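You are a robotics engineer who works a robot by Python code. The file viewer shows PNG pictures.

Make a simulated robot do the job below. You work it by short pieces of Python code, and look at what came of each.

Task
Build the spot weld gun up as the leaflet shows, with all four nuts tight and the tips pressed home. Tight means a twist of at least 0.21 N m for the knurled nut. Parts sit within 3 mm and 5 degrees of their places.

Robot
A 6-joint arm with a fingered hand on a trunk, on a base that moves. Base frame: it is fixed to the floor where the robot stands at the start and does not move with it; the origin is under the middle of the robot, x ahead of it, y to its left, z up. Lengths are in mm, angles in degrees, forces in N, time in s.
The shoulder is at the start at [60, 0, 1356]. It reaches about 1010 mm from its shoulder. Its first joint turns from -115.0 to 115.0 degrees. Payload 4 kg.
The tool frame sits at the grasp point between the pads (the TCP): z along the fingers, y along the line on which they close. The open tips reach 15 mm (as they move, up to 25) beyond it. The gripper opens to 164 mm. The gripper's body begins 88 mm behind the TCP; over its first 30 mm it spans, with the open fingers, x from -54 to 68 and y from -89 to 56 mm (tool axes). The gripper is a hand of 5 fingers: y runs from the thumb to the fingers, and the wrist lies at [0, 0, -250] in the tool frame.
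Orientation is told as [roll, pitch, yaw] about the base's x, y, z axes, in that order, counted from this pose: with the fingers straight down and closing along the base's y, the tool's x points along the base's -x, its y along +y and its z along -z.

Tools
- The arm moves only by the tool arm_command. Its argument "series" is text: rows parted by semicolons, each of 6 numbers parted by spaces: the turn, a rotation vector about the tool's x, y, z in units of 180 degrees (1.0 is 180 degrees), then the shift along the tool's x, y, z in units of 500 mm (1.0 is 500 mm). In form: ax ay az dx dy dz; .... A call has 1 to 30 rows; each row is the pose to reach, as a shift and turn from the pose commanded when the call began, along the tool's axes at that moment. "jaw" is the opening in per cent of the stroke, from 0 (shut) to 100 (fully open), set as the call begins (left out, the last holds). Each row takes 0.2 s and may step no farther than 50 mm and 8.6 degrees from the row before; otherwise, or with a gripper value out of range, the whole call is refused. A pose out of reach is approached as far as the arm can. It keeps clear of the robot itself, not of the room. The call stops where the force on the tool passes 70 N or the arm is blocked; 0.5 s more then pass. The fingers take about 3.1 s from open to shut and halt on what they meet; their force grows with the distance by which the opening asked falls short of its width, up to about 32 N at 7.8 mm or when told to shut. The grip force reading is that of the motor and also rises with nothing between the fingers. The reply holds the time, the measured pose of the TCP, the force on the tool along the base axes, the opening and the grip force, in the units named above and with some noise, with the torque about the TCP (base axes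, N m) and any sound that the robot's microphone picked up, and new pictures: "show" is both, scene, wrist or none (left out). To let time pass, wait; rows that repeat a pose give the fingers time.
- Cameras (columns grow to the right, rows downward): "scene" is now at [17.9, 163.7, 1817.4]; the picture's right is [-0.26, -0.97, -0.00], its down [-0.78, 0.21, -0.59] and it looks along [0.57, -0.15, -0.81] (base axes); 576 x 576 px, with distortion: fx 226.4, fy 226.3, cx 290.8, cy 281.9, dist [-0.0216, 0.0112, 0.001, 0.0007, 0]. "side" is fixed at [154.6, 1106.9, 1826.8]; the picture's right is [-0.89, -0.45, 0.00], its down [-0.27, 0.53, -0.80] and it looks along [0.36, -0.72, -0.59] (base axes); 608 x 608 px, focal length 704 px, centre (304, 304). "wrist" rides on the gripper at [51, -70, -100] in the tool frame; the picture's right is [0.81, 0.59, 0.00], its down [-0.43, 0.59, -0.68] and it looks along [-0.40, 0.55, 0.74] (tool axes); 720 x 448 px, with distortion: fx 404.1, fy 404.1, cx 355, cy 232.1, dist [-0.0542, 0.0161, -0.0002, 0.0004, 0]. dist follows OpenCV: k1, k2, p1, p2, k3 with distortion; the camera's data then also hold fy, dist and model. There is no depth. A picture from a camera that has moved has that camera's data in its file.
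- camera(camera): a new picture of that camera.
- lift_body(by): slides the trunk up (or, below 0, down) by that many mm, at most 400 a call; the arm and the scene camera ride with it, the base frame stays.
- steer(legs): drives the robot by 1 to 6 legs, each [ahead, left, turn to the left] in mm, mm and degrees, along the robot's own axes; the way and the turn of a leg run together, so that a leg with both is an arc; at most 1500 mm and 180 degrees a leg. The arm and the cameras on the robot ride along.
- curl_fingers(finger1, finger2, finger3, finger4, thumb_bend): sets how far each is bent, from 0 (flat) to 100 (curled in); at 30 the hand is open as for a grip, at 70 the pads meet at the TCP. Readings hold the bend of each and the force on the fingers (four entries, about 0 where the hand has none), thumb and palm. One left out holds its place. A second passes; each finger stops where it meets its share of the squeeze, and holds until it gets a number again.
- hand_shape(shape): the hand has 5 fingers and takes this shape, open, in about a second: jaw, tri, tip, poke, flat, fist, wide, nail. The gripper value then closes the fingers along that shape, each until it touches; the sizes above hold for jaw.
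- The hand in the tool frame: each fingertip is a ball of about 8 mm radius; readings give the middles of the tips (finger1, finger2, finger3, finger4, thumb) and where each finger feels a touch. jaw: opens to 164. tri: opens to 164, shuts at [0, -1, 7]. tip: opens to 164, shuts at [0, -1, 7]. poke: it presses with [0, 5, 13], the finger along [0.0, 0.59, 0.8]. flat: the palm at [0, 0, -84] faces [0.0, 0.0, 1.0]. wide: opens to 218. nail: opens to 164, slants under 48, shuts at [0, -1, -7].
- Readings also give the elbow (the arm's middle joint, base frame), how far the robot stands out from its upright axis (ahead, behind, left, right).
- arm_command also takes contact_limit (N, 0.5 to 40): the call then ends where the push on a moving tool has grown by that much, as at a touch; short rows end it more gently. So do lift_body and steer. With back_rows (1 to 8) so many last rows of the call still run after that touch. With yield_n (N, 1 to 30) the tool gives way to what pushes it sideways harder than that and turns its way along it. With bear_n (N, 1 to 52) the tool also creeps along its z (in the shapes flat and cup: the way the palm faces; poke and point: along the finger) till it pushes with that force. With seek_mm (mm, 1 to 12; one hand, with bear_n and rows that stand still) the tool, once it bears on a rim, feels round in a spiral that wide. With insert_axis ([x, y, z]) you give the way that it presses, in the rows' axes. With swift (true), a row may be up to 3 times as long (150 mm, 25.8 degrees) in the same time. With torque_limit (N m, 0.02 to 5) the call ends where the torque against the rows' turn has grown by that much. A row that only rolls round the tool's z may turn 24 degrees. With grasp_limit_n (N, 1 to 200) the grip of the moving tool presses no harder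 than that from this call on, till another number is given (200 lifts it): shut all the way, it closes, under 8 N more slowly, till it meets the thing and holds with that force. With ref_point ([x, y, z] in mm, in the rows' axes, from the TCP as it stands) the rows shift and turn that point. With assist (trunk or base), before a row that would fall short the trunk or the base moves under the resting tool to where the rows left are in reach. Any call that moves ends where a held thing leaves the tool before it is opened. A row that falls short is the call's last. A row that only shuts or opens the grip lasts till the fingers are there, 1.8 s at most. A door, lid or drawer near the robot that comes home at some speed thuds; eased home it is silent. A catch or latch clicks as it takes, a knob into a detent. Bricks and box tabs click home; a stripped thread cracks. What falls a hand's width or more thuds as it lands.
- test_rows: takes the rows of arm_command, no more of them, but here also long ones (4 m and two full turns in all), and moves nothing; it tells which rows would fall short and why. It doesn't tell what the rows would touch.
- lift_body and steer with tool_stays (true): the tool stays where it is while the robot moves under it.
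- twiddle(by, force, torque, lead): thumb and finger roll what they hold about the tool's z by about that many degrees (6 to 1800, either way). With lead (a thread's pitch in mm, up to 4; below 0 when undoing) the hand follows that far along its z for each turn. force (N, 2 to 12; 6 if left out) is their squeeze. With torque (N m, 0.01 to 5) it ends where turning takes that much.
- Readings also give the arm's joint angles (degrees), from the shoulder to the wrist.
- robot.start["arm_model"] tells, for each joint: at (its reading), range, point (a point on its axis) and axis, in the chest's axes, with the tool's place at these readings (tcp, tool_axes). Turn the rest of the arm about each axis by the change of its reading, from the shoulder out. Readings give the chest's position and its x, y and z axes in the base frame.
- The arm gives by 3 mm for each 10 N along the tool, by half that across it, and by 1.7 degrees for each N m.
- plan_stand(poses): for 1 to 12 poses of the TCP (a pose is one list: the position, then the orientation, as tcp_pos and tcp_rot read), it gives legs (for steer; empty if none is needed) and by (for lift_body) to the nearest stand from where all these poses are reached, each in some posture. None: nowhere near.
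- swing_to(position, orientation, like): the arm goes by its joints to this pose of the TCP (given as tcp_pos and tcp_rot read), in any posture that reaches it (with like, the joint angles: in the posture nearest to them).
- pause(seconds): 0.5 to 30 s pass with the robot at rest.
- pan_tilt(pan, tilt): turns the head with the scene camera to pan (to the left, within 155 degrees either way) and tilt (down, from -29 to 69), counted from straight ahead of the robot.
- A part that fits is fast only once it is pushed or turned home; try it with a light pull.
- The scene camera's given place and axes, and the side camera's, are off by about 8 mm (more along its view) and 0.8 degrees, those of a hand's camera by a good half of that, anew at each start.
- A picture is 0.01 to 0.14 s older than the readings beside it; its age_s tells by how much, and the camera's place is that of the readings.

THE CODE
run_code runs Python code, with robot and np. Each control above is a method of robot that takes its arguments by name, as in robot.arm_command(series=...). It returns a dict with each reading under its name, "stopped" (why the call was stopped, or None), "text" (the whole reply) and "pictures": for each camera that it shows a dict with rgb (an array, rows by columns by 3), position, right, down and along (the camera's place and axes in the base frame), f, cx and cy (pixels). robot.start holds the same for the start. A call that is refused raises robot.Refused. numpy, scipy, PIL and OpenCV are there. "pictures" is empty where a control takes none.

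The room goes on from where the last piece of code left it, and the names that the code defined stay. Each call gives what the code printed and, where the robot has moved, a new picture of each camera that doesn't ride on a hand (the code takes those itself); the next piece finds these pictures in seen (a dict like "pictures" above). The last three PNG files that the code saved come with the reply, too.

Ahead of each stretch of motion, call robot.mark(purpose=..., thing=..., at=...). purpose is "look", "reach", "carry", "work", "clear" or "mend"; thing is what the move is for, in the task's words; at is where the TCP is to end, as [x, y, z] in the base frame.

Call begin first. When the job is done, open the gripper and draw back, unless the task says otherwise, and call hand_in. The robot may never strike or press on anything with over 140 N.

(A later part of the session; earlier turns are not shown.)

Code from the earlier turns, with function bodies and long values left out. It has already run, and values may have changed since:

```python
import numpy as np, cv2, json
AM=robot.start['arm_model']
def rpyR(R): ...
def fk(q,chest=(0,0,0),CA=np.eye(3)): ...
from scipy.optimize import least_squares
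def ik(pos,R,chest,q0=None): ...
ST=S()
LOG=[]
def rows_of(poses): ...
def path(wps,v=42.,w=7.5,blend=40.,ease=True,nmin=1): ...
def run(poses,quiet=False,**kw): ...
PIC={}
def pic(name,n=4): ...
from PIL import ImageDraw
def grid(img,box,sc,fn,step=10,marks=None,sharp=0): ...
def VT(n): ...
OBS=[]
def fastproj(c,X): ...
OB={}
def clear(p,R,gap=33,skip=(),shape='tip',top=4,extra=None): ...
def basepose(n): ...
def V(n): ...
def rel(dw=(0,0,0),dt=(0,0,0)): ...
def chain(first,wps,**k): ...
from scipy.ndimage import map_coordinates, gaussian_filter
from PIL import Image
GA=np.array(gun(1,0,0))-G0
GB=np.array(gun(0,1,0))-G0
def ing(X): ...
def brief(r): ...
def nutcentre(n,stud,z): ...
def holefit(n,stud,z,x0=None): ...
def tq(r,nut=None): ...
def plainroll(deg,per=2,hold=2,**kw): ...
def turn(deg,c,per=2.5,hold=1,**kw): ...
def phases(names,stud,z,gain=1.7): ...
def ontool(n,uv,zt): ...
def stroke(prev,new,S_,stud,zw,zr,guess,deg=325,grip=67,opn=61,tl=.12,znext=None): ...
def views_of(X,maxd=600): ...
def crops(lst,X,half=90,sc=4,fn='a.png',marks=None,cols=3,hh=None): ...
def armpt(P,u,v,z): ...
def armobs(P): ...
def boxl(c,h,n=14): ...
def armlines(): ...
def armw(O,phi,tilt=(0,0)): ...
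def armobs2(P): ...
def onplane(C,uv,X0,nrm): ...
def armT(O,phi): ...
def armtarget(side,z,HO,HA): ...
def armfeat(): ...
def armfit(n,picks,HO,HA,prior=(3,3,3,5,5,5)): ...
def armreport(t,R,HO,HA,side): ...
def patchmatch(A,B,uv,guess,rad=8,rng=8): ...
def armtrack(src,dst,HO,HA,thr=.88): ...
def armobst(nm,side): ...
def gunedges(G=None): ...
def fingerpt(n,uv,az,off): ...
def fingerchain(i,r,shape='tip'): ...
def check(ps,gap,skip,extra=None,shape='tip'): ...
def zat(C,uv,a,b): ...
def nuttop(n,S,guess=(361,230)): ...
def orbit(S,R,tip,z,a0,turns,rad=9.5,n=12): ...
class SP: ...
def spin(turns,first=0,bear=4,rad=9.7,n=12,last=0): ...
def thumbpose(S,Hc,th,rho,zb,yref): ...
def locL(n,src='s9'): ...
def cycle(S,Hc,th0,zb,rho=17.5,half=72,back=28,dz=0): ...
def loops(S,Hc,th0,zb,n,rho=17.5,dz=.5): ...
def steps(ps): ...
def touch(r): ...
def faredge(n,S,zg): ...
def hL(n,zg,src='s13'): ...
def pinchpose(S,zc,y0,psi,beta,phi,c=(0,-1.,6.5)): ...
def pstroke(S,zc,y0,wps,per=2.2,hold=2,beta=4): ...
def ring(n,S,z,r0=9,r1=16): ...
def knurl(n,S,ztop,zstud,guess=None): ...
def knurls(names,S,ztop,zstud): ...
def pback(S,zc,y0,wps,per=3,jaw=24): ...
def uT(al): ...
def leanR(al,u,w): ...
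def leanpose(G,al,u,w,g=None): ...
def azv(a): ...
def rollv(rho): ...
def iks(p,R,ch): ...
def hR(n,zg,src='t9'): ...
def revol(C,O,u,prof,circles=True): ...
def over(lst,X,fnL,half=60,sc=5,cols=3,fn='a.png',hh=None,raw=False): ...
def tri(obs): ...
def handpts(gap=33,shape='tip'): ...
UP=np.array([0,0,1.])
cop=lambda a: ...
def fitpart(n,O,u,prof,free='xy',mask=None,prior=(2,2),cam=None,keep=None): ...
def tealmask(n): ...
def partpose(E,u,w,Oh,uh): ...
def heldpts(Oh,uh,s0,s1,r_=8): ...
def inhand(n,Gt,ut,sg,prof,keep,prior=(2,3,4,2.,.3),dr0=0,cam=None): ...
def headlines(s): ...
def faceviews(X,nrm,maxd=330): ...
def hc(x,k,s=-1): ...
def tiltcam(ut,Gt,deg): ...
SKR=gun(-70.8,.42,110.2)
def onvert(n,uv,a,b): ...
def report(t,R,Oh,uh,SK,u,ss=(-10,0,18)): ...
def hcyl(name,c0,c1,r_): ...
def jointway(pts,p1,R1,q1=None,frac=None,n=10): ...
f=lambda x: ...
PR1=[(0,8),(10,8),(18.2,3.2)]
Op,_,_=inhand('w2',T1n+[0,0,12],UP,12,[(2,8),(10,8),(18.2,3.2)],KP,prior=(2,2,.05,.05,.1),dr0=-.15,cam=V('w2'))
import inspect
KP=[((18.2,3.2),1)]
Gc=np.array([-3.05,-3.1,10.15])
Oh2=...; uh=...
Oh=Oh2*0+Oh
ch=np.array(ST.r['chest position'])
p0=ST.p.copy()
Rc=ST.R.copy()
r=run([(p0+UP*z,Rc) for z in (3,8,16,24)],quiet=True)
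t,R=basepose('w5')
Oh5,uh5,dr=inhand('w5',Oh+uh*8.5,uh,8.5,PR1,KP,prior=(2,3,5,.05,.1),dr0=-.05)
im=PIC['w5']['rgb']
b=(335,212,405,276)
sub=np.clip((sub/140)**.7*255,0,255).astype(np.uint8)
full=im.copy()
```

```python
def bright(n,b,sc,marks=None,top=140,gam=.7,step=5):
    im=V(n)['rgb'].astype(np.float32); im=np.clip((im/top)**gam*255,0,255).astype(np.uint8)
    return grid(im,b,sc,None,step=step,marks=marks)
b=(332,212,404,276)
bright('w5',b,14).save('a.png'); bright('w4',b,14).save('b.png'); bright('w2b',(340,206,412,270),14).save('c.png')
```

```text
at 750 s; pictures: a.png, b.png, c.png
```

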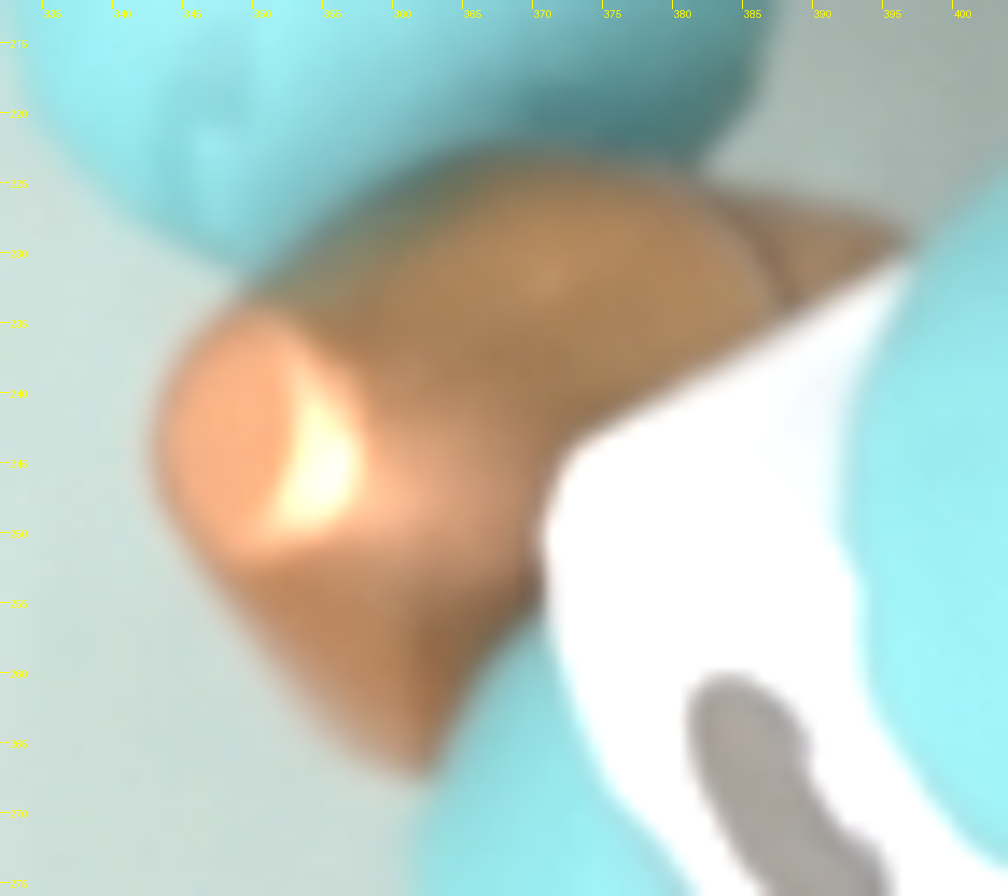

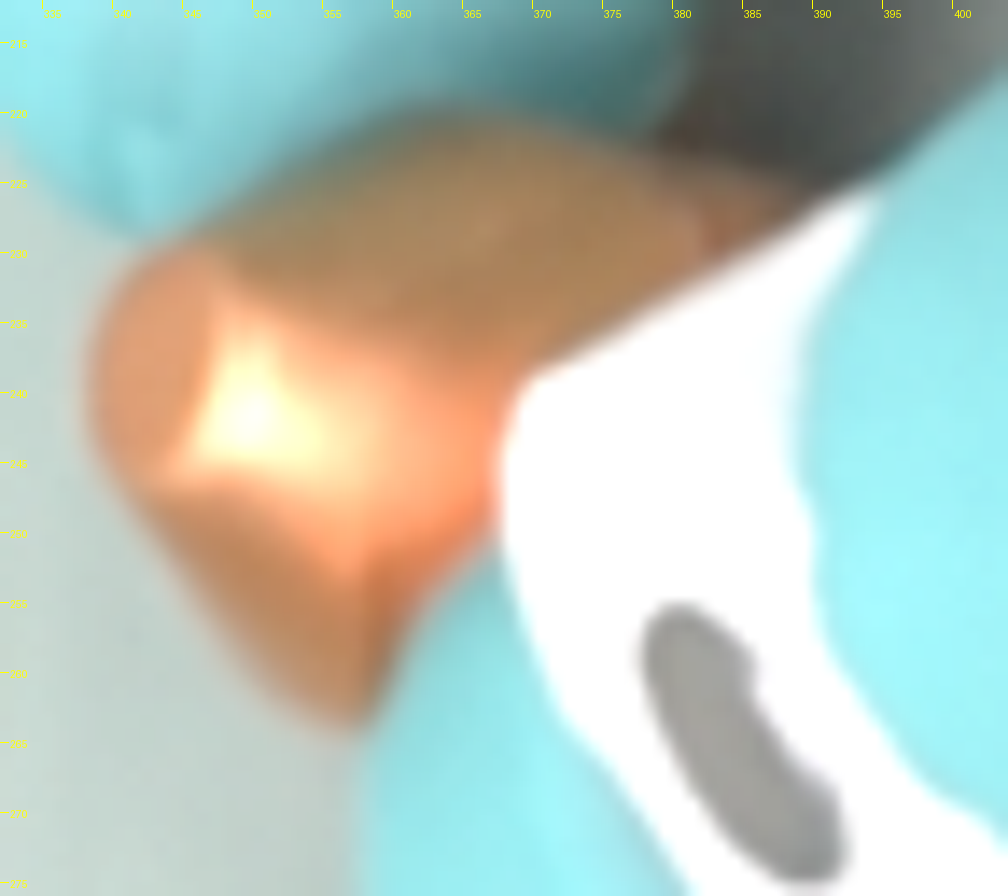

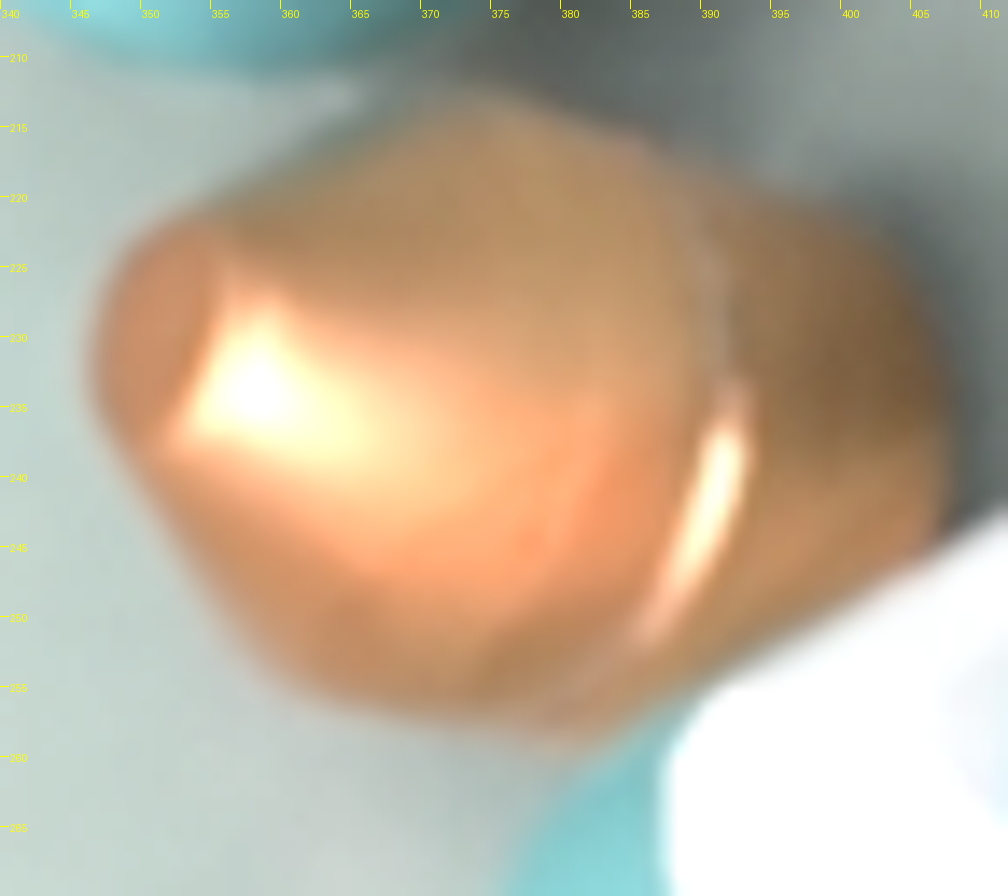

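```python
from scipy.spatial import ConvexHull
def ring3(O,u,s,r_,n=90):
    u=u/np.linalg.norm(u); a=np.cross(u,[.3,.5,.81]); a/=np.linalg.norm(a); b=np.cross(u,a); th=np.linspace(0,2*np.pi,n+1)
    return O+u*s+r_*(np.cos(th)[:,None]*a+np.sin(th)[:,None]*b)
def pdist(P,L):
    A=L[:-1];B=L[1:];d=B-A; tt=np.clip((((P[:,None]-A)*d).sum(2))/((d*d).sum(1)+1e-12),0,1); q=A+tt[...,None]*d; e=P[:,None]-q; n=np.linalg.norm(e,axis=2); i=n.argmin(1); k=np.arange(len(P))
    return n[k,i]*np.sign(d[i,0]*e[k,i,1]-d[i,1]*e[k,i,0])
def hull2(C,O,u,prof):
    U=np.concatenate([fastproj(C,ring3(O,u,s,r_)) for s,r_ in prof]); h=ConvexHull(U); L=U[h.vertices]; return np.r_[L,L[:1]]
def edgepts(n,pts,cen,rg=2.5,chan=cop):
    G=gaussian_filter(chan(V(n)['rgb'].astype(float)),.4); P=np.array(pts,float); tg=np.gradient(P,axis=0); N=np.c_[tg[:,1],-tg[:,0]]; N/=np.linalg.norm(N,axis=1)[:,None]
    N*=np.sign(((P-cen)*N).sum(1))[:,None]; s=np.arange(-rg-1,rg+1.01,.1); xy=P[:,None]+s[None,:,None]*N[:,None]
    pr=map_coordinates(G,[xy[...,1]-.5,xy[...,0]-.5],order=3); d=pr[:,:-20]-pr[:,20:]; return P+s[10:-10][d.argmax(1)][:,None]*N
S={'w2b':dict(sil=[(380,259.5),(374,258),(368,257),(362,255.5),(358,252),(354,246),(350,240),(347,235.5),(346.3,231),(347.5,226),(350.5,222.5),(354,220.5),(360,217.5),(366,214.5),(371,212.7),(376,212.5),(382,214.5),(388,216.5),(394,219),(400,220.5),(404,224),(407,230),(408,237),(407,243)],
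    gr=[(389,220),(391,226),(392,235),(391.2,242),(389.5,246),(387,251),(382,256)],top=[(355.3,225),(355,230),(353,235.5),(351.3,238)]),
 'w4':dict(sil=[(356,264.5),(352,262),(348,256.5),(344,251),(340,245.5),(338.3,240),(339,235),(342,230.5),(346,228.3),(352,224.7),(358,221.3),(364,219.3),(370,220),(376,222),(382,223),(387,224.5)],gr=[(380.5,225.5),(382.3,229)],top=[(347,232.5),(346.8,237),(345,243),(343.3,246)]),
 'w5':dict(sil=[(361,267.5),(358,266),(355,263),(350,256.5),(346,251.5),(343.5,248),(343,243),(344,238.5),(346.5,235),(350,232.5),(355,228),(360,224.5),(365,222.5),(370,222.5),(375,223),(381,224.5),(385,225.5),(390,226.3),(394,227.2)],gr=[(382,225.5),(385,228),(387,231),(388,233.5)],top=[(352.6,236),(353.1,241),(352,246),(350,250)])}
for n in S:
    P=np.array(S[n]['sil'],float); Q=edgepts(n,P,P.mean(0),1.5); print(n,np.abs(Q-P).max(1).round(1)); S[n]['sil2']=Q
def tippose(n,G,u0,x,sg=8.5):
    C=VT(n); v=G-C['position']; v/=np.linalg.norm(v); e1=np.cross(u0,v); e1/=np.linalg.norm(e1); e2=np.cross(e1,u0); e3=np.cross(v,e1)
    u=u0+e1*np.radians(x[2])+e2*np.radians(x[3]); u/=np.linalg.norm(u); return G+e1*x[0]+e3*x[1]+v*x[4]-u*sg,u
def shp(y): return [(0,8+y[0]),(y[1],8+y[0]),(18.2+y[2]-.6,y[3]+.55),(18.2+y[2],y[3])]
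def tipres(n,O,u,y,key='sil2'):
    C=VT(n); d=S[n]
    o=[pdist(np.array(d[key],float),hull2(C,O,u,shp(y)))/.4]
    if d['gr']: o.append(np.abs(pdist(np.array(d['gr'],float),fastproj(C,ring3(O,u,y[4],8+y[0]))))/.5)
    if d['top']: o.append(np.abs(pdist(np.array(d['top'],float),fastproj(C,ring3(O,u,18.2+y[2],y[5]))))/.4)
    return np.concatenate(o)
U0={n:basepose(n)[1].T@UP for n in S}
t_,R_=basepose('w2b'); GG={'w2b':R_.T@(Op+UP*8.5-t_),'w4':Gc,'w5':np.array([-2.75,-3.95,9.3])}
for key in ('sil','sil2'):
  def f(z):
    y=z[:6]; o=[]
    for i,n in enumerate(S):
        x=z[6+5*i:11+5*i]; o+=[tipres(n,*tippose(n,GG[n],U0[n],x),y,key),x/np.array([5,5,.3,.3,1.] if n=='w2b' else [5,5,20,20,1.])]
    return np.r_[np.concatenate(o),(y-[0,10,0,3,6.5,3])/[.3,2,.3,1,2,1]]
  s_=least_squares(f,np.r_[0,10,0,3,6.5,3,np.zeros(15)],loss='soft_l1',diff_step=None,x_scale=1); z=s_.x; sd=np.sqrt(np.diag(np.linalg.pinv(s_.jac.T@s_.jac)))
  print(key,'shape',z[:6],'rms',np.sqrt(np.mean(s_.fun**2)))
  for i,n in enumerate(S): print(n,z[6+5*i:11+5*i],sd[6+5*i:11+5*i],*tippose(n,GG[n],U0[n],z[6+5*i:11+5*i]))
YS=z[:6].copy(); Oh5,uh5=tippose('w5',GG['w5'],U0['w5'],z[16:21])
C=VT('w5'); mk=np.concatenate([hull2(C,Oh5,uh5,shp(YS)),fastproj(C,ring3(Oh5,uh5,YS[4],8)),fastproj(C,ring3(Oh5,uh5,18.2+YS[2],YS[5]))])
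im=bright('w5',b,14); D=ImageDraw.Draw(im)
for L in (hull2(C,Oh5,uh5,shp(YS)),fastproj(C,ring3(Oh5,uh5,YS[4],8)),fastproj(C,ring3(Oh5,uh5,18.2+YS[2],YS[5]))): D.line([tuple(q) for q in (L-b[:2])*14],fill=(255,0,255))
im.save('a.png')
```

```text
w2b [0.5 0.4 0.1 0.1 0.2 0.7 0.3 0.1 0.1 0.4 0.1 0.6 1.3 1.4 1.5 1.4 0.7 1.3 0.5 0.2 0.3 0.3 0.3 0.1]
w4 [0.3 0.  0.6 0.2 0.3 0.1 0.1 0.1 0.1 0.5 0.1 0.  0.6 0.  1.5 1. ]
w5 [0.  0.3 0.7 0.7 0.  0.2 0.2 0.3 0.5 0.3 0.2 0.  0.3 0.5 0.7 0.3 0.5 0.2 0.5]
sil shape [-0.13 11.43  1.48  2.31  7.59  2.87] rms 0.7976363638644088
w2b [-0.21 -0.69  0.22  0.11 -1.37] [0.04 0.12 0.32 0.33 1.09] [-13.1   -3.91  16.19] [ 0.76  0.24 -0.61]
w4 [ 0.73  0.31  1.94 -0.15 -0.01] [0.06 0.21 0.57 1.5  0.86] [-8.95 -5.13 15.57] [ 0.77  0.23 -0.59]
w5 [ 1.24 -0.97  3.98 -4.57  0.48] [0.05 0.18 0.5  1.26 0.92] [-9.43 -6.2  15.73] [ 0.78  0.14 -0.61]
sil2 shape [-0.22 11.72  1.67  2.29  7.59  2.73] rms 0.974969803374731
w2b [ 0.02 -0.88  0.16  0.17 -0.44] [0.05 0.11 0.29 0.36 0.84] [-13.43  -3.69  17.07] [ 0.76  0.24 -0.61]
w4 [ 0.83  0.35  0.98 -2.02 -0.03] [0.06 0.21 0.59 1.58 0.81] [-8.72 -4.98 15.83] [ 0.76  0.2  -0.62]
w5 [ 1.33 -1.    3.93 -6.53  0.07] [0.05 0.18 0.52 1.42 0.79] [-9.17 -6.21 15.6 ] [ 0.77  0.11 -0.62]
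at 750 s; pictures: a.png
```

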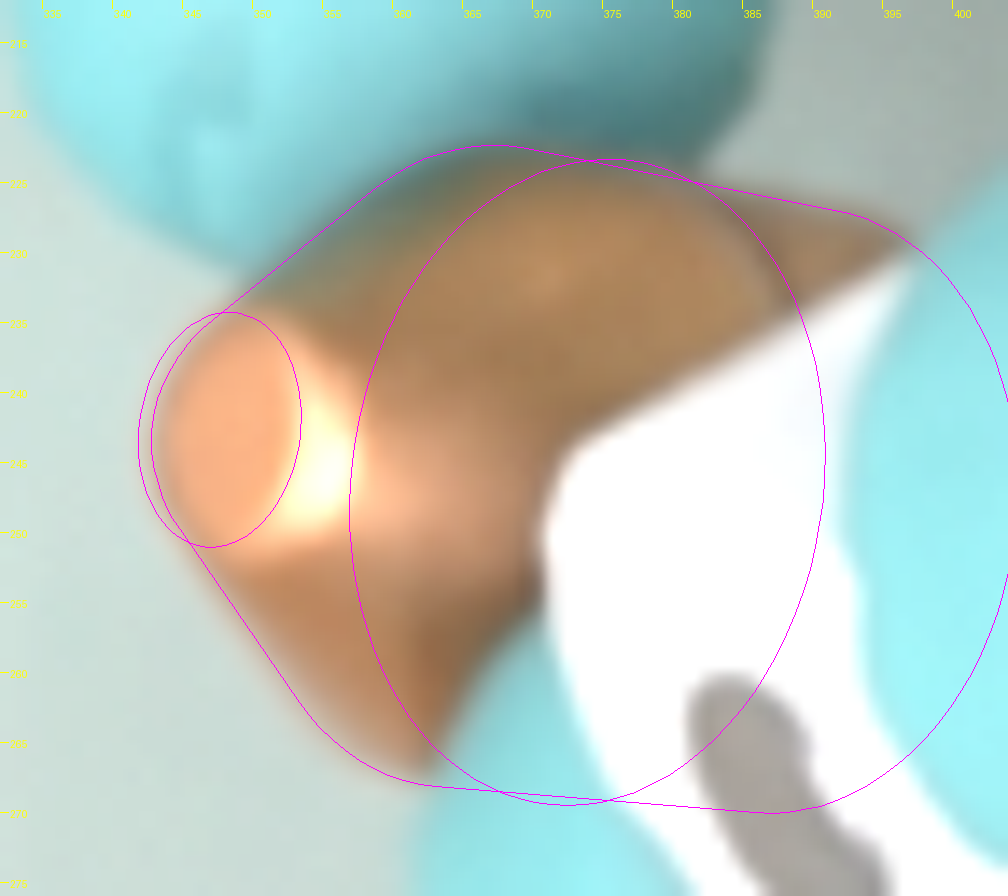

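```python
Oh=np.array([-9.3,-6.2,15.67]); uh=np.array([.775,.125,-.615]); uh/=np.linalg.norm(uh)
PR1=[(0,7.85),(11.6,7.85),(19.2,2.85),(19.8,2.3)]
HP=heldpts(Oh,uh,0,20)
ch=np.array(ST.r['chest position'])
for rho in (-20,-12,0,10):
    w_=rollv(rho); out=[]
    for s in (40,48,56):
        p1,R1=partpose(SKR+GA*s,GA,w_,Oh,uh)
        out.append([(round(d,1),k,n) for d,k,n in clear(p1,R1,12,('shankR',),'two',4,None)[:2]])
    print(rho,np.round(iks(p1,R1,ch)[1]),out)
wR2=rollv(-8)
p1,R1=partpose(SKR+GA*57+wR2*26,GA,wR2,Oh,uh); print(p1,rpyR(R1),ST.p)
wp,q1=jointway([rel((-5,-5,90)),p1+wR2*90+GB*45,p1+wR2*45],p1,R1,frac=(.12,.85,1.))
ps=path(wp,v=40,w=7.5,blend=50); print(steps(ps)); check(ps,12,(),extra=HP,shape='two')
```

```text
-20 [-45.  22.   0. 119. -42.  66.  73.] [[(6.9, 'aLpost', 'f1'), (7.2, 'aLhead', 'f1')], [(6.4, 'aLpost', 'f1'), (7.2, 'aLhead', 'f1')], [(6.4, 'aLpost', 'f1'), (7.2, 'aLhead', 'f1')]]
-12 [-43.  24.   0. 115. -36.  69.  63.] [[(6.4, 'aLhead', 'f1'), (12.3, 'aLpost', 'f1')], [(6.4, 'aLhead', 'f1'), (12.3, 'aLpost', 'f1')], [(6.4, 'aLhead', 'f1'), (12.3, 'aLpost', 'f1')]]
0 [-39.  27.   0. 109. -28.  74.  49.] [[(4.1, 'aLhead', 'f1'), (14.3, 'shankL', 'f4')], [(4.1, 'aLhead', 'f1'), (13.9, 'shankL', 'f4')], [(4.1, 'aLhead', 'f1'), (13.9, 'shankL', 'f4')]]
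10 [-37.  31.   0. 104. -23.  79.  39.] [[(3.5, 'aLhead', 'f1'), (13.2, 'shankL', 'f4')], [(3.5, 'aLhead', 'f1'), (12.8, 'shankL', 'f4')], [(3.5, 'aLhead', 'f1'), (12.8, 'shankL', 'f4')]]
[ 615.11   63.01 1065.58] [  2.95 -38.69 -87.94] [ 974.6 -165.9  893.5]
7.268216261374076
20 rows [(13.8, 'aLhead', 'f1', 19), (15.4, 'shankR', 'held', 19), (20.3, 'aLpost', 'f1', 19), (27.3, 'table', 'held', 0), (29.3, 'shankL', 'f1', 19)] | ik False min [-42.  17.   0.  72. -32.  41. -51.] max [ 19.  59.   0. 113.  83.  85.  56.]
at 750 s; pictures: none, as the robot has not moved
```

```python
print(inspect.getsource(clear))
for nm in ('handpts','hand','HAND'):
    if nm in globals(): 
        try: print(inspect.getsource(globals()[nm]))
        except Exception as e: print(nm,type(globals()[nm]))
for rr in LOG[-110:]:
    ff=rr['finger forces']
    if rr['t']>640 and max(ff[0],ff[1],ff[3],ff[5])>.3: print(rr['t'],rr['tcp_pos'],rr['tcp_rot'],rr['bend'],ff,touch(rr))
print(OB['aLhead'],OB['aLpost'],OB['aRhead'])
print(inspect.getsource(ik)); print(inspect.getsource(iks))
```

```text
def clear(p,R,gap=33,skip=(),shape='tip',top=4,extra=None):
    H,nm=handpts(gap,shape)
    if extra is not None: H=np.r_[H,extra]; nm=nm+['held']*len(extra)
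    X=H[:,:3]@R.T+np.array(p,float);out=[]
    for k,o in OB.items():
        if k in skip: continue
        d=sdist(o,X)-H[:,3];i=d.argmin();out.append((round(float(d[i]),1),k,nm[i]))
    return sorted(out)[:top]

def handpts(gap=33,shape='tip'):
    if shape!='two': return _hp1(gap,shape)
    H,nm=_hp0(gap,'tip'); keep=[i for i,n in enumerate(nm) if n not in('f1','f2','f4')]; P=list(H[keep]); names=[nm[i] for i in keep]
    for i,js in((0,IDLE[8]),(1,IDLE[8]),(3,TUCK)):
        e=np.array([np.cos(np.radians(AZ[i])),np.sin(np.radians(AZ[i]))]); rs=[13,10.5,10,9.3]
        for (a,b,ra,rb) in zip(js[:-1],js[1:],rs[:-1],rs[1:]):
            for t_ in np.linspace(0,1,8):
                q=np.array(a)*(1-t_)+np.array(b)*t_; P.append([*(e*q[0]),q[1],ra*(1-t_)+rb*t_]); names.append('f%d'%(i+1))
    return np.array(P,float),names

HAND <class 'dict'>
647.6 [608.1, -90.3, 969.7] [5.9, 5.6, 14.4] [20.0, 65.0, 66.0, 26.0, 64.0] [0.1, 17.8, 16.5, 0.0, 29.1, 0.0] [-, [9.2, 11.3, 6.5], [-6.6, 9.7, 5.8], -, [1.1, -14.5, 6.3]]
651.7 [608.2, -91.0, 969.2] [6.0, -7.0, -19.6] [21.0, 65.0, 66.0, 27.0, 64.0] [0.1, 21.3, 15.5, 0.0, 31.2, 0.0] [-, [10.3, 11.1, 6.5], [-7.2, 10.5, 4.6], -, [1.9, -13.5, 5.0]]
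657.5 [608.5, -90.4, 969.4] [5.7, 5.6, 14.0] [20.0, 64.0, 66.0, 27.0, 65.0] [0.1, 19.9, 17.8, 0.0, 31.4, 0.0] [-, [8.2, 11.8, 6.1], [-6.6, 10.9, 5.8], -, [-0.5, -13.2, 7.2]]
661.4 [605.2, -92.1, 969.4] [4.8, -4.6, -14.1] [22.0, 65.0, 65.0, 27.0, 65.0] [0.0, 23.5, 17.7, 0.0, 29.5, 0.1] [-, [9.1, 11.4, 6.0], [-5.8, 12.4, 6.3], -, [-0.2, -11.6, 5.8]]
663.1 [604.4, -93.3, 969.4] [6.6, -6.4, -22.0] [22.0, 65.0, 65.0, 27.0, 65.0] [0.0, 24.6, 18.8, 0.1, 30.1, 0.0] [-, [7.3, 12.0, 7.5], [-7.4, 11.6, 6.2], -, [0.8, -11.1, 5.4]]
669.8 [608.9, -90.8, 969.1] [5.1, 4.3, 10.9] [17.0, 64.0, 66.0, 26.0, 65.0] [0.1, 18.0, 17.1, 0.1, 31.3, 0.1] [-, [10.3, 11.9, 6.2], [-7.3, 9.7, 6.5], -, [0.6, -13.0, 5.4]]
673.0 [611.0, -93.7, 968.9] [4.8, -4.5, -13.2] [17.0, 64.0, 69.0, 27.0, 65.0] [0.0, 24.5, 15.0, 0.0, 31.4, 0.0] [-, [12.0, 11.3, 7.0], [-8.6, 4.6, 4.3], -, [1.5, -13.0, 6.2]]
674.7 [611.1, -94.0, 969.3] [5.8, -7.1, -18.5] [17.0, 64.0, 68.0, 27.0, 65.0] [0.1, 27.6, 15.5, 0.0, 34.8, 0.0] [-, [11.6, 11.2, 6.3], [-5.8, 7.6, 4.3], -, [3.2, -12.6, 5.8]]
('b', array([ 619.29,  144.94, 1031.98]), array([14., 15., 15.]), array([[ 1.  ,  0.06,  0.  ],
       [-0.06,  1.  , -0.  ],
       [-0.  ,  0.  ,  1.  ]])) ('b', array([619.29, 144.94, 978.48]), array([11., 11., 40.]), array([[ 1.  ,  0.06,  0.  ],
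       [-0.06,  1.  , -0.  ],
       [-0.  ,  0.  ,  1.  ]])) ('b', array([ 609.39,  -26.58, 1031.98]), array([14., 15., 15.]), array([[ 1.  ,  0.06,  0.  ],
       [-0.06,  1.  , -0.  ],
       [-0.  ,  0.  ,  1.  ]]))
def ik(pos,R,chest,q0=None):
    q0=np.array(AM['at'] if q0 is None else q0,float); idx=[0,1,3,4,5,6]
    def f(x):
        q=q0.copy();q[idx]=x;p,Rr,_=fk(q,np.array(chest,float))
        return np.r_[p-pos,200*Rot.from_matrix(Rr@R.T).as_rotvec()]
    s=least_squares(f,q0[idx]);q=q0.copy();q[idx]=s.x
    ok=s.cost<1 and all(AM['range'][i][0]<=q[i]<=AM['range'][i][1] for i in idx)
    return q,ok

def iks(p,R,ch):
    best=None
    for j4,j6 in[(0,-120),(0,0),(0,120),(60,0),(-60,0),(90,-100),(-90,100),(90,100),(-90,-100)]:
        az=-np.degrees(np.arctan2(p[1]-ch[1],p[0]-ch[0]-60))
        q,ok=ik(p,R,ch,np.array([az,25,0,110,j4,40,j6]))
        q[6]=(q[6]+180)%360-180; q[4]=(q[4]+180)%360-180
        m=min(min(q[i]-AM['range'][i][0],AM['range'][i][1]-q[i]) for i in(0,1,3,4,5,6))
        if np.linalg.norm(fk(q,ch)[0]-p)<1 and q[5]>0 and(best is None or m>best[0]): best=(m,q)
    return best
at 750 s; pictures: none, as the robot has not moved
```

```python
print(AM['range'])
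for rho in (-18,-16,-14):
    w_=rollv(rho); print(rho,[[(round(d,1),k,n) for d,k,n in clear(*partpose(SKR+GA*s,GA,w_,Oh,uh),12,('shankR',),'two',2,None)] for s in (38,56)])
wR2=rollv(-16)
p1,R1=partpose(SKR+GA*57+wR2*26,GA,wR2,Oh,uh); print(p1,rpyR(R1),ST.p)
wp,q1=jointway([rel((-10,0,80)),p1+UP*55+GB*130,p1+UP*62+GB*25,p1+wR2*35],p1,R1,frac=(.1,.75,.97,1.))
ps=path(wp,v=40,w=7.5,blend=50); print(steps(ps)); check(ps,12,(),extra=HP,shape='two')
q=np.array(ST.r['joint angles']); 
for p,Rr in ps: q,ok=ik(p,Rr,ch,q); print(p.round(),q.round(),ok)
print(robot.test_rows(series=rows_of(ps))['text'])
```

```text
[[-112.0, 112.0], [-18.0, 155.0], [0.0, 0.0], [2.0, 147.0], [-164.0, 164.0], [-81.0, 81.0], [-172.0, 172.0]]
-18 [[(7.6, 'aLhead', 'f1'), (9.5, 'aLpost', 'f1')], [(7.6, 'aLhead', 'f1'), (8.6, 'aLpost', 'f1')]]
-16 [[(7.3, 'aLhead', 'f1'), (11.1, 'aLpost', 'f1')], [(7.3, 'aLhead', 'f1'), (10.8, 'aLpost', 'f1')]]
-14 [[(6.9, 'aLhead', 'f1'), (11.8, 'aLpost', 'f1')], [(6.9, 'aLhead', 'f1'), (11.8, 'aLpost', 'f1')]]
[ 610.61   63.27 1065.28] [ 13.22 -38.99 -94.39] [ 974.6 -165.9  893.5]
7.148637829592757
21 rows [(1.7, 'aLhead', 'f1', 18), (14.8, 'shankR', 'held', 20), (18.0, 'aLpost', 'f1', 20), (19.4, 'shankL', 'f1', 18), (27.2, 'table', 'held', 0)] | ik False min [-45.  16.   0.  71. -38.  41. -51.] max [ 18.  59.   0. 117.  84.  85.  66.]
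[ 972. -166.  912.] [ 18.  59.   0.  81.  84.  41. -51.] True
[ 967. -166.  950.] [ 18.  56.   0.  78.  71.  47. -39.] True
[ 955. -157.  979.] [ 18.  54.   0.  75.  60.  53. -30.] True
[ 936. -138.  992.] [ 17.  53.   0.  74.  52.  58. -23.] True
[ 917. -119. 1005.] [ 15.  52.   0.  73.  46.  64. -18.] True
[ 897.  -99. 1018.] [ 13.  50.   0.  72.  40.  68. -14.] True
[ 878.  -80. 1030.] [10. 48.  0. 72. 33. 72. -9.] True
[ 859.  -61. 1043.] [ 7. 47.  0. 71. 28. 76. -4.] True
[ 839.  -42. 1056.] [ 3. 45.  0. 72. 22. 79.  0.] True
[ 820.  -23. 1068.] [-1. 43.  0. 73. 16. 81.  5.] True
[ 801.   -4. 1081.] [-5. 41.  0. 74. 11. 83.  9.] False
[ 781.   15. 1093.] [-10.  38.   0.  76.   5.  84.  14.] False
[ 763.   33. 1105.] [-15.  35.   0.  79.  -1.  84.  19.] False
[ 744.   50. 1117.] [-20.  33.   0.  81.  -6.  85.  24.] False
[ 721.   57. 1122.] [-24.  30.   0.  86. -12.  84.  29.] False
[ 697.   58. 1123.] [-28.  26.   0.  93. -18.  82.  35.] False
[ 674.   60. 1125.] [-33.  22.   0.  99. -23.  80.  42.] True
[ 651.   61. 1126.] [-37.  19.   0. 105. -29.  78.  49.] True
[ 623.   63. 1116.] [-42.  16.   0. 113. -34.  76.  58.] True
[ 606.   64. 1084.] [-45.  17.   0. 117. -37.  72.  65.] True
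[ 611.   63. 1065.] [-45.  20.   0. 117. -38.  70.  66.] True
would fall short: row 11, 12, 13, 14, 15, 16 (row 11: joint 5 at its end (1 is at the shoulder); short by 10.0 mm and 3.0 degrees; another posture of the arm reaches the last pose; with assist the robot looks for a place from which the rows are in reach)
fingertips at the last pose, as now bent (base frame): [[580.0, 150.0, 995.0], [702.0, 127.0, 1044.0], [618.0, 55.0, 1064.0], [608.0, 109.0, 1087.0], [594.0, 56.0, 1053.0]]
at 750 s; pictures: scene, side
```

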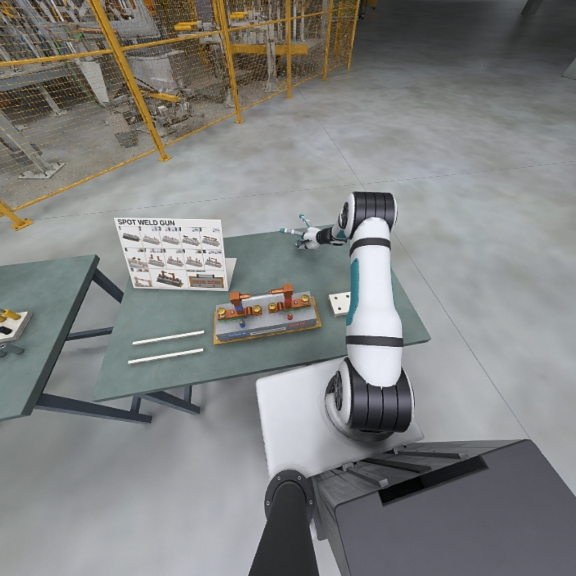

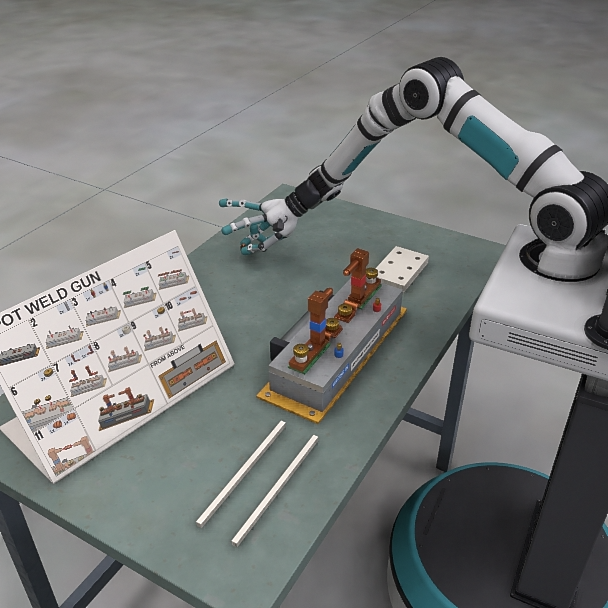

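```python
def wristway(pts,p1,R1,frac,q1=None,sub=4):
    "positions along the polyline; the three wrist joints blend evenly, the arm joints make the position"
    ch=np.array(ST.r['chest position']); q0=ik(ST.p,ST.R,ch,np.array(ST.r['joint angles']))[0]; q1=iks(p1,R1,ch)[1] if q1 is None else q1
    P=np.array([ST.p]+[np.array(p,float) for p in pts]+[p1]); fr=np.array([0]+list(frac)+[1]); out=[]; q=q0.copy()
    for i in range(len(P)-1):
        for k in range(1,sub+1):
            f=fr[i]+(fr[i+1]-fr[i])*k/sub; p=P[i]+(P[i+1]-P[i])*k/sub; q[4:]=q0[4:]+(q1-q0)[4:]*f
            def g(x):
                qq=q.copy(); qq[[0,1,3]]=x; return fk(qq,ch)[0]-p
            q[[0,1,3]]=least_squares(g,q[[0,1,3]]).x; out.append((p,fk(q,ch)[1]))
    out[-1]=(p1,R1); return out,q1
wp,q1=wristway([rel((-10,0,80)),p1+UP*75+GB*130,p1+UP*88+GB*10,p1+wR2*50],p1,R1,frac=(.1,.72,.97,1.))
ps=path(wp,v=42,w=7.5,blend=50); print(steps(ps)); check(ps,12,(),extra=HP,shape='two')
q=np.array(ST.r['joint angles']); 
for p,Rr in ps: q,ok=ik(p,Rr,ch,q); print(p.round(),rpyR(Rr).round(),q.round(),ok,clear(p,Rr,12,(),'two',1,HP))
print(robot.test_rows(series=rows_of(ps))['text'])
```

```text
7.465884622468176
18 rows [(14.8, 'shankR', 'held', 17), (15.2, 'aLhead', 'f1', 17), (18.0, 'aLpost', 'f1', 17), (27.7, 'table', 'held', 0), (28.9, 'shankL', 'f1', 17)] | ik True min [-45.   6.   0.  83. -38.  40. -55.] max [ 18.  58.   0. 120.  88.  70.  66.]
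[ 972. -166.  914.] [  21.   49. -117.] [ 17.  58.   0.  83.  88.  40. -55.] True [(43.2, 'table', 'held')]
[ 966. -166.  956.] [  19.   48. -116.] [ 18.  53.   0.  85.  81.  41. -48.] True [(84.6, 'table', 'held')]
[ 947. -148.  987.] [  15.   46. -116.] [ 17.  48.   0.  87.  72.  43. -39.] True [(115.4, 'table', 'held')]
[ 921. -122. 1006.] [   9.   43. -117.] [ 15.  43.   0.  90.  62.  45. -30.] True [(134.9, 'table', 'held')]
[ 894.  -96. 1026.] [   4.   39. -116.] [ 12.  39.   0.  92.  53.  47. -21.] True [(150.7, 'leaflet', 'f1')]
[ 868.  -70. 1045.] [   1.   33. -115.] [  9.  35.   0.  93.  44.  50. -12.] True [(128.8, 'leaflet', 'f1')]
[ 842.  -44. 1065.] [  -1.   27. -113.] [ 5. 30.  0. 95. 34. 52. -3.] True [(116.4, 'leaflet', 'f1')]
[ 815.  -18. 1084.] [  -1.   21. -110.] [ 0. 26.  0. 96. 25. 54.  6.] True [(117.6, 'leaflet', 'f1')]
[ 789.    7. 1104.] [  -1.   14. -108.] [-6. 22.  0. 98. 16. 56. 15.] True [(105.4, 'leaflet', 'f2')]
[ 765.   32. 1122.] [   1.    7. -105.] [-12.  19.   0.  99.   7.  58.  23.] True [(92.3, 'leaflet', 'f2')]
[ 739.   52. 1138.] [   3.    0. -103.] [-18.  16.   0. 101.  -2.  61.  32.] True [(98.1, 'leaflet', 'f2')]
[ 710.   58. 1144.] [   5.   -7. -102.] [-23.  13.   0. 104. -10.  63.  39.] True [(99.0, 'aLhead', 'f1')]
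[ 681.   59. 1147.] [   8.  -14. -101.] [-28.  10.   0. 108. -18.  65.  47.] True [(73.9, 'aLhead', 'f1')]
[ 654.   61. 1150.] [  13.  -20. -101.] [-34.   8.   0. 112. -25.  67.  54.] True [(56.5, 'aLhead', 'f1')]
[ 628.   62. 1151.] [  17.  -25. -100.] [-40.   6.   0. 117. -32.  68.  60.] True [(45.0, 'aLhead', 'f1')]
[ 605.   64. 1126.] [ 18. -32. -97.] [-44.   8.   0. 120. -36.  70.  65.] True [(21.6, 'aLhead', 'f1')]
[ 605.   64. 1085.] [ 15. -37. -95.] [-45.  15.   0. 119. -38.  70.  66.] True [(19.8, 'aLhead', 'f1')]
[ 611.   63. 1065.] [ 13. -39. -94.] [-45.  20.   0. 117. -38.  70.  66.] True [(14.8, 'shankR', 'held')]
every row is in reach
fingertips at the last pose, as now bent (base frame): [[580.0, 150.0, 995.0], [702.0, 127.0, 1044.0], [618.0, 55.0, 1064.0], [608.0, 109.0, 1087.0], [594.0, 56.0, 1053.0]]
at 750 s; pictures: scene, side
```

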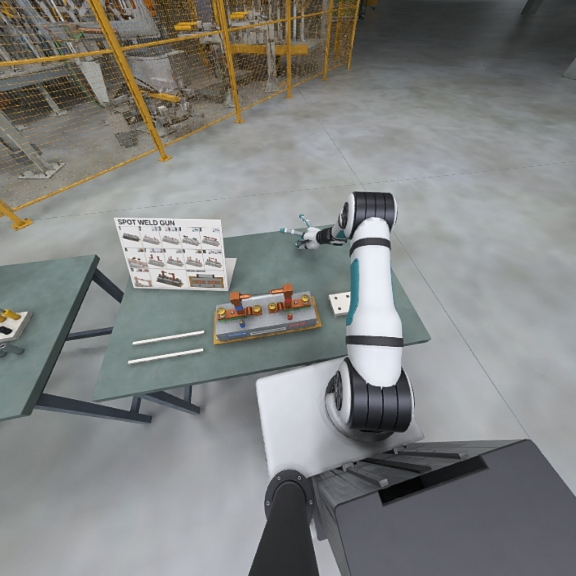

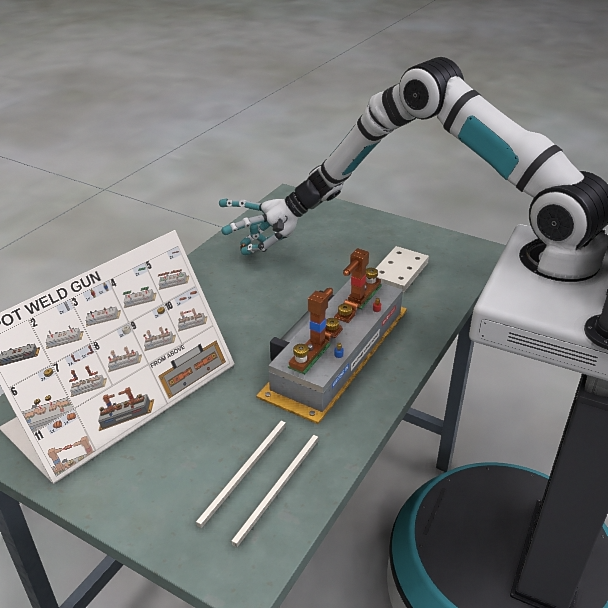

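```python
ps=chain(path(wp[:-4],v=40,w=7.2,blend=50),[(p1,R1)],v=20,ease=False)
print(steps(ps)); c,ok=check(ps,12,(),extra=HP,shape='two')
assert c>12 and ok
robot.mark(purpose='carry',thing='pointed tip',at=list(np.round(p1,1)))
r=run(ps,quiet=True); brief(r); print(touch(r),r['fingertips'])
pic('w6'); t,R=basepose('w6'); print(t,rpyR(R),ST.p)
Image.fromarray(V('w6')['rgb']).resize((1440,896),Image.BICUBIC).save('a.png')
Image.fromarray(V('u7')['rgb']).resize((1440,896),Image.BICUBIC).save('b.png')
print([(o[0],o[1],np.round(o[2],1)) for o in OBS if o[0] in('u7','u8','u9','u13')])
```

```text
7.014460099970756
21 rows [(14.8, 'shankR', 'held', 20), (15.2, 'aLhead', 'f1', 20), (18.0, 'aLpost', 'f1', 20), (27.3, 'table', 'held', 0), (28.9, 'shankL', 'f1', 20)] | ik True min [-46.   6.   0.  83. -38.  40. -55.] max [ 18.  58.   0. 122.  88.  70.  66.]
t 755.3 | stop None | pos [611.2, 65.6, 1065.3] rot [13.4, -39.1, -94.4] j6 66.3 | F [0.1, -0.4, -1.4] T [-0.01, -0.02, 0.0] | gap 96.4 bend [10.0, 10.0, 69.0, 100.0, 70.0] ff [0.0, 0.0, 6.0, 0.0, 6.1, 0.0] | 
[-, -, [-4.8, 3.1, 8.1], -, [-0.9, -12.2, 10.1]] [[107.9, -34.4, -8.3], [66.3, 92.7, -8.2], [-6.6, 8.8, 6.8], [19.5, 5.3, -46.7], [-0.4, -17.5, 9.6]]
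[ 611.1    64.9  1064.89] [ 13.4  -39.05 -94.38] [ 610.61   63.27 1065.28]
[('u7', 'studR2', array([423.3, 390.3])), ('u7', 'dowRtop', array([371., 419.])), ('u7', 'shStop', array([460.5, 389. ])), ('u7', 'hR010', array([357., 310.])), ('u7', 'hR001', array([419. , 300.3])), ('u7', 'hR000', array([386.5, 351.5])), ('u7', 'hR101', array([459.5, 302.8])), ('u7', 'hR100', array([428. , 348.5])), ('u7', 'bandR1', array([342., 352.])), ('u7', 'bandR2', array([363. , 386.5])), ('u7', 'bandR3', array([395.3, 382.3])), ('u7', 'bandR4', array([345. , 414.3])), ('u8', 'studR2', array([463.6, 356.6])), ('u8', 'dowRtop', array([406.5, 383.5])), ('u8', 'bandR1', array([377.9, 303.7])), ('u8', 'bandR2', array([403.1, 339.5])), ('u8', 'bandR3', array([437.9, 338.5])), ('u8', 'bandR4', array([381.5, 371.3])), ('u8', 'hR011', array([430.3, 197.3])), ('u8', 'nutRtop', array([254.5, 401.5])), ('u9', 'studR2', array([443.2, 358. ])), ('u9', 'dowRtop', array([380.8, 386. ])), ('u9', 'bandR1', array([347.7, 301.2])), ('u9', 'bandR2', array([371.3, 339.4])), ('u9', 'bandR4', array([350.1, 373.4])), ('u9', 'hR011', array([399.7, 187.3])), ('u9', 'nutRtop', array([210. , 405.8])), ('u13', 'studR2', array([402.6, 399.6])), ('u13', 'dowRtop', array([343.4, 428.5])), ('u13', 'shStop', array([454.6, 396.5])), ('u13', 'hR100', array([397.7, 357.8])), ('u13', 'bandR1', array([308.6, 358.4])), ('u13', 'bandR4', array([309.3, 424.3]))]
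at 755 s; pictures: scene, side, a.png, b.png
```

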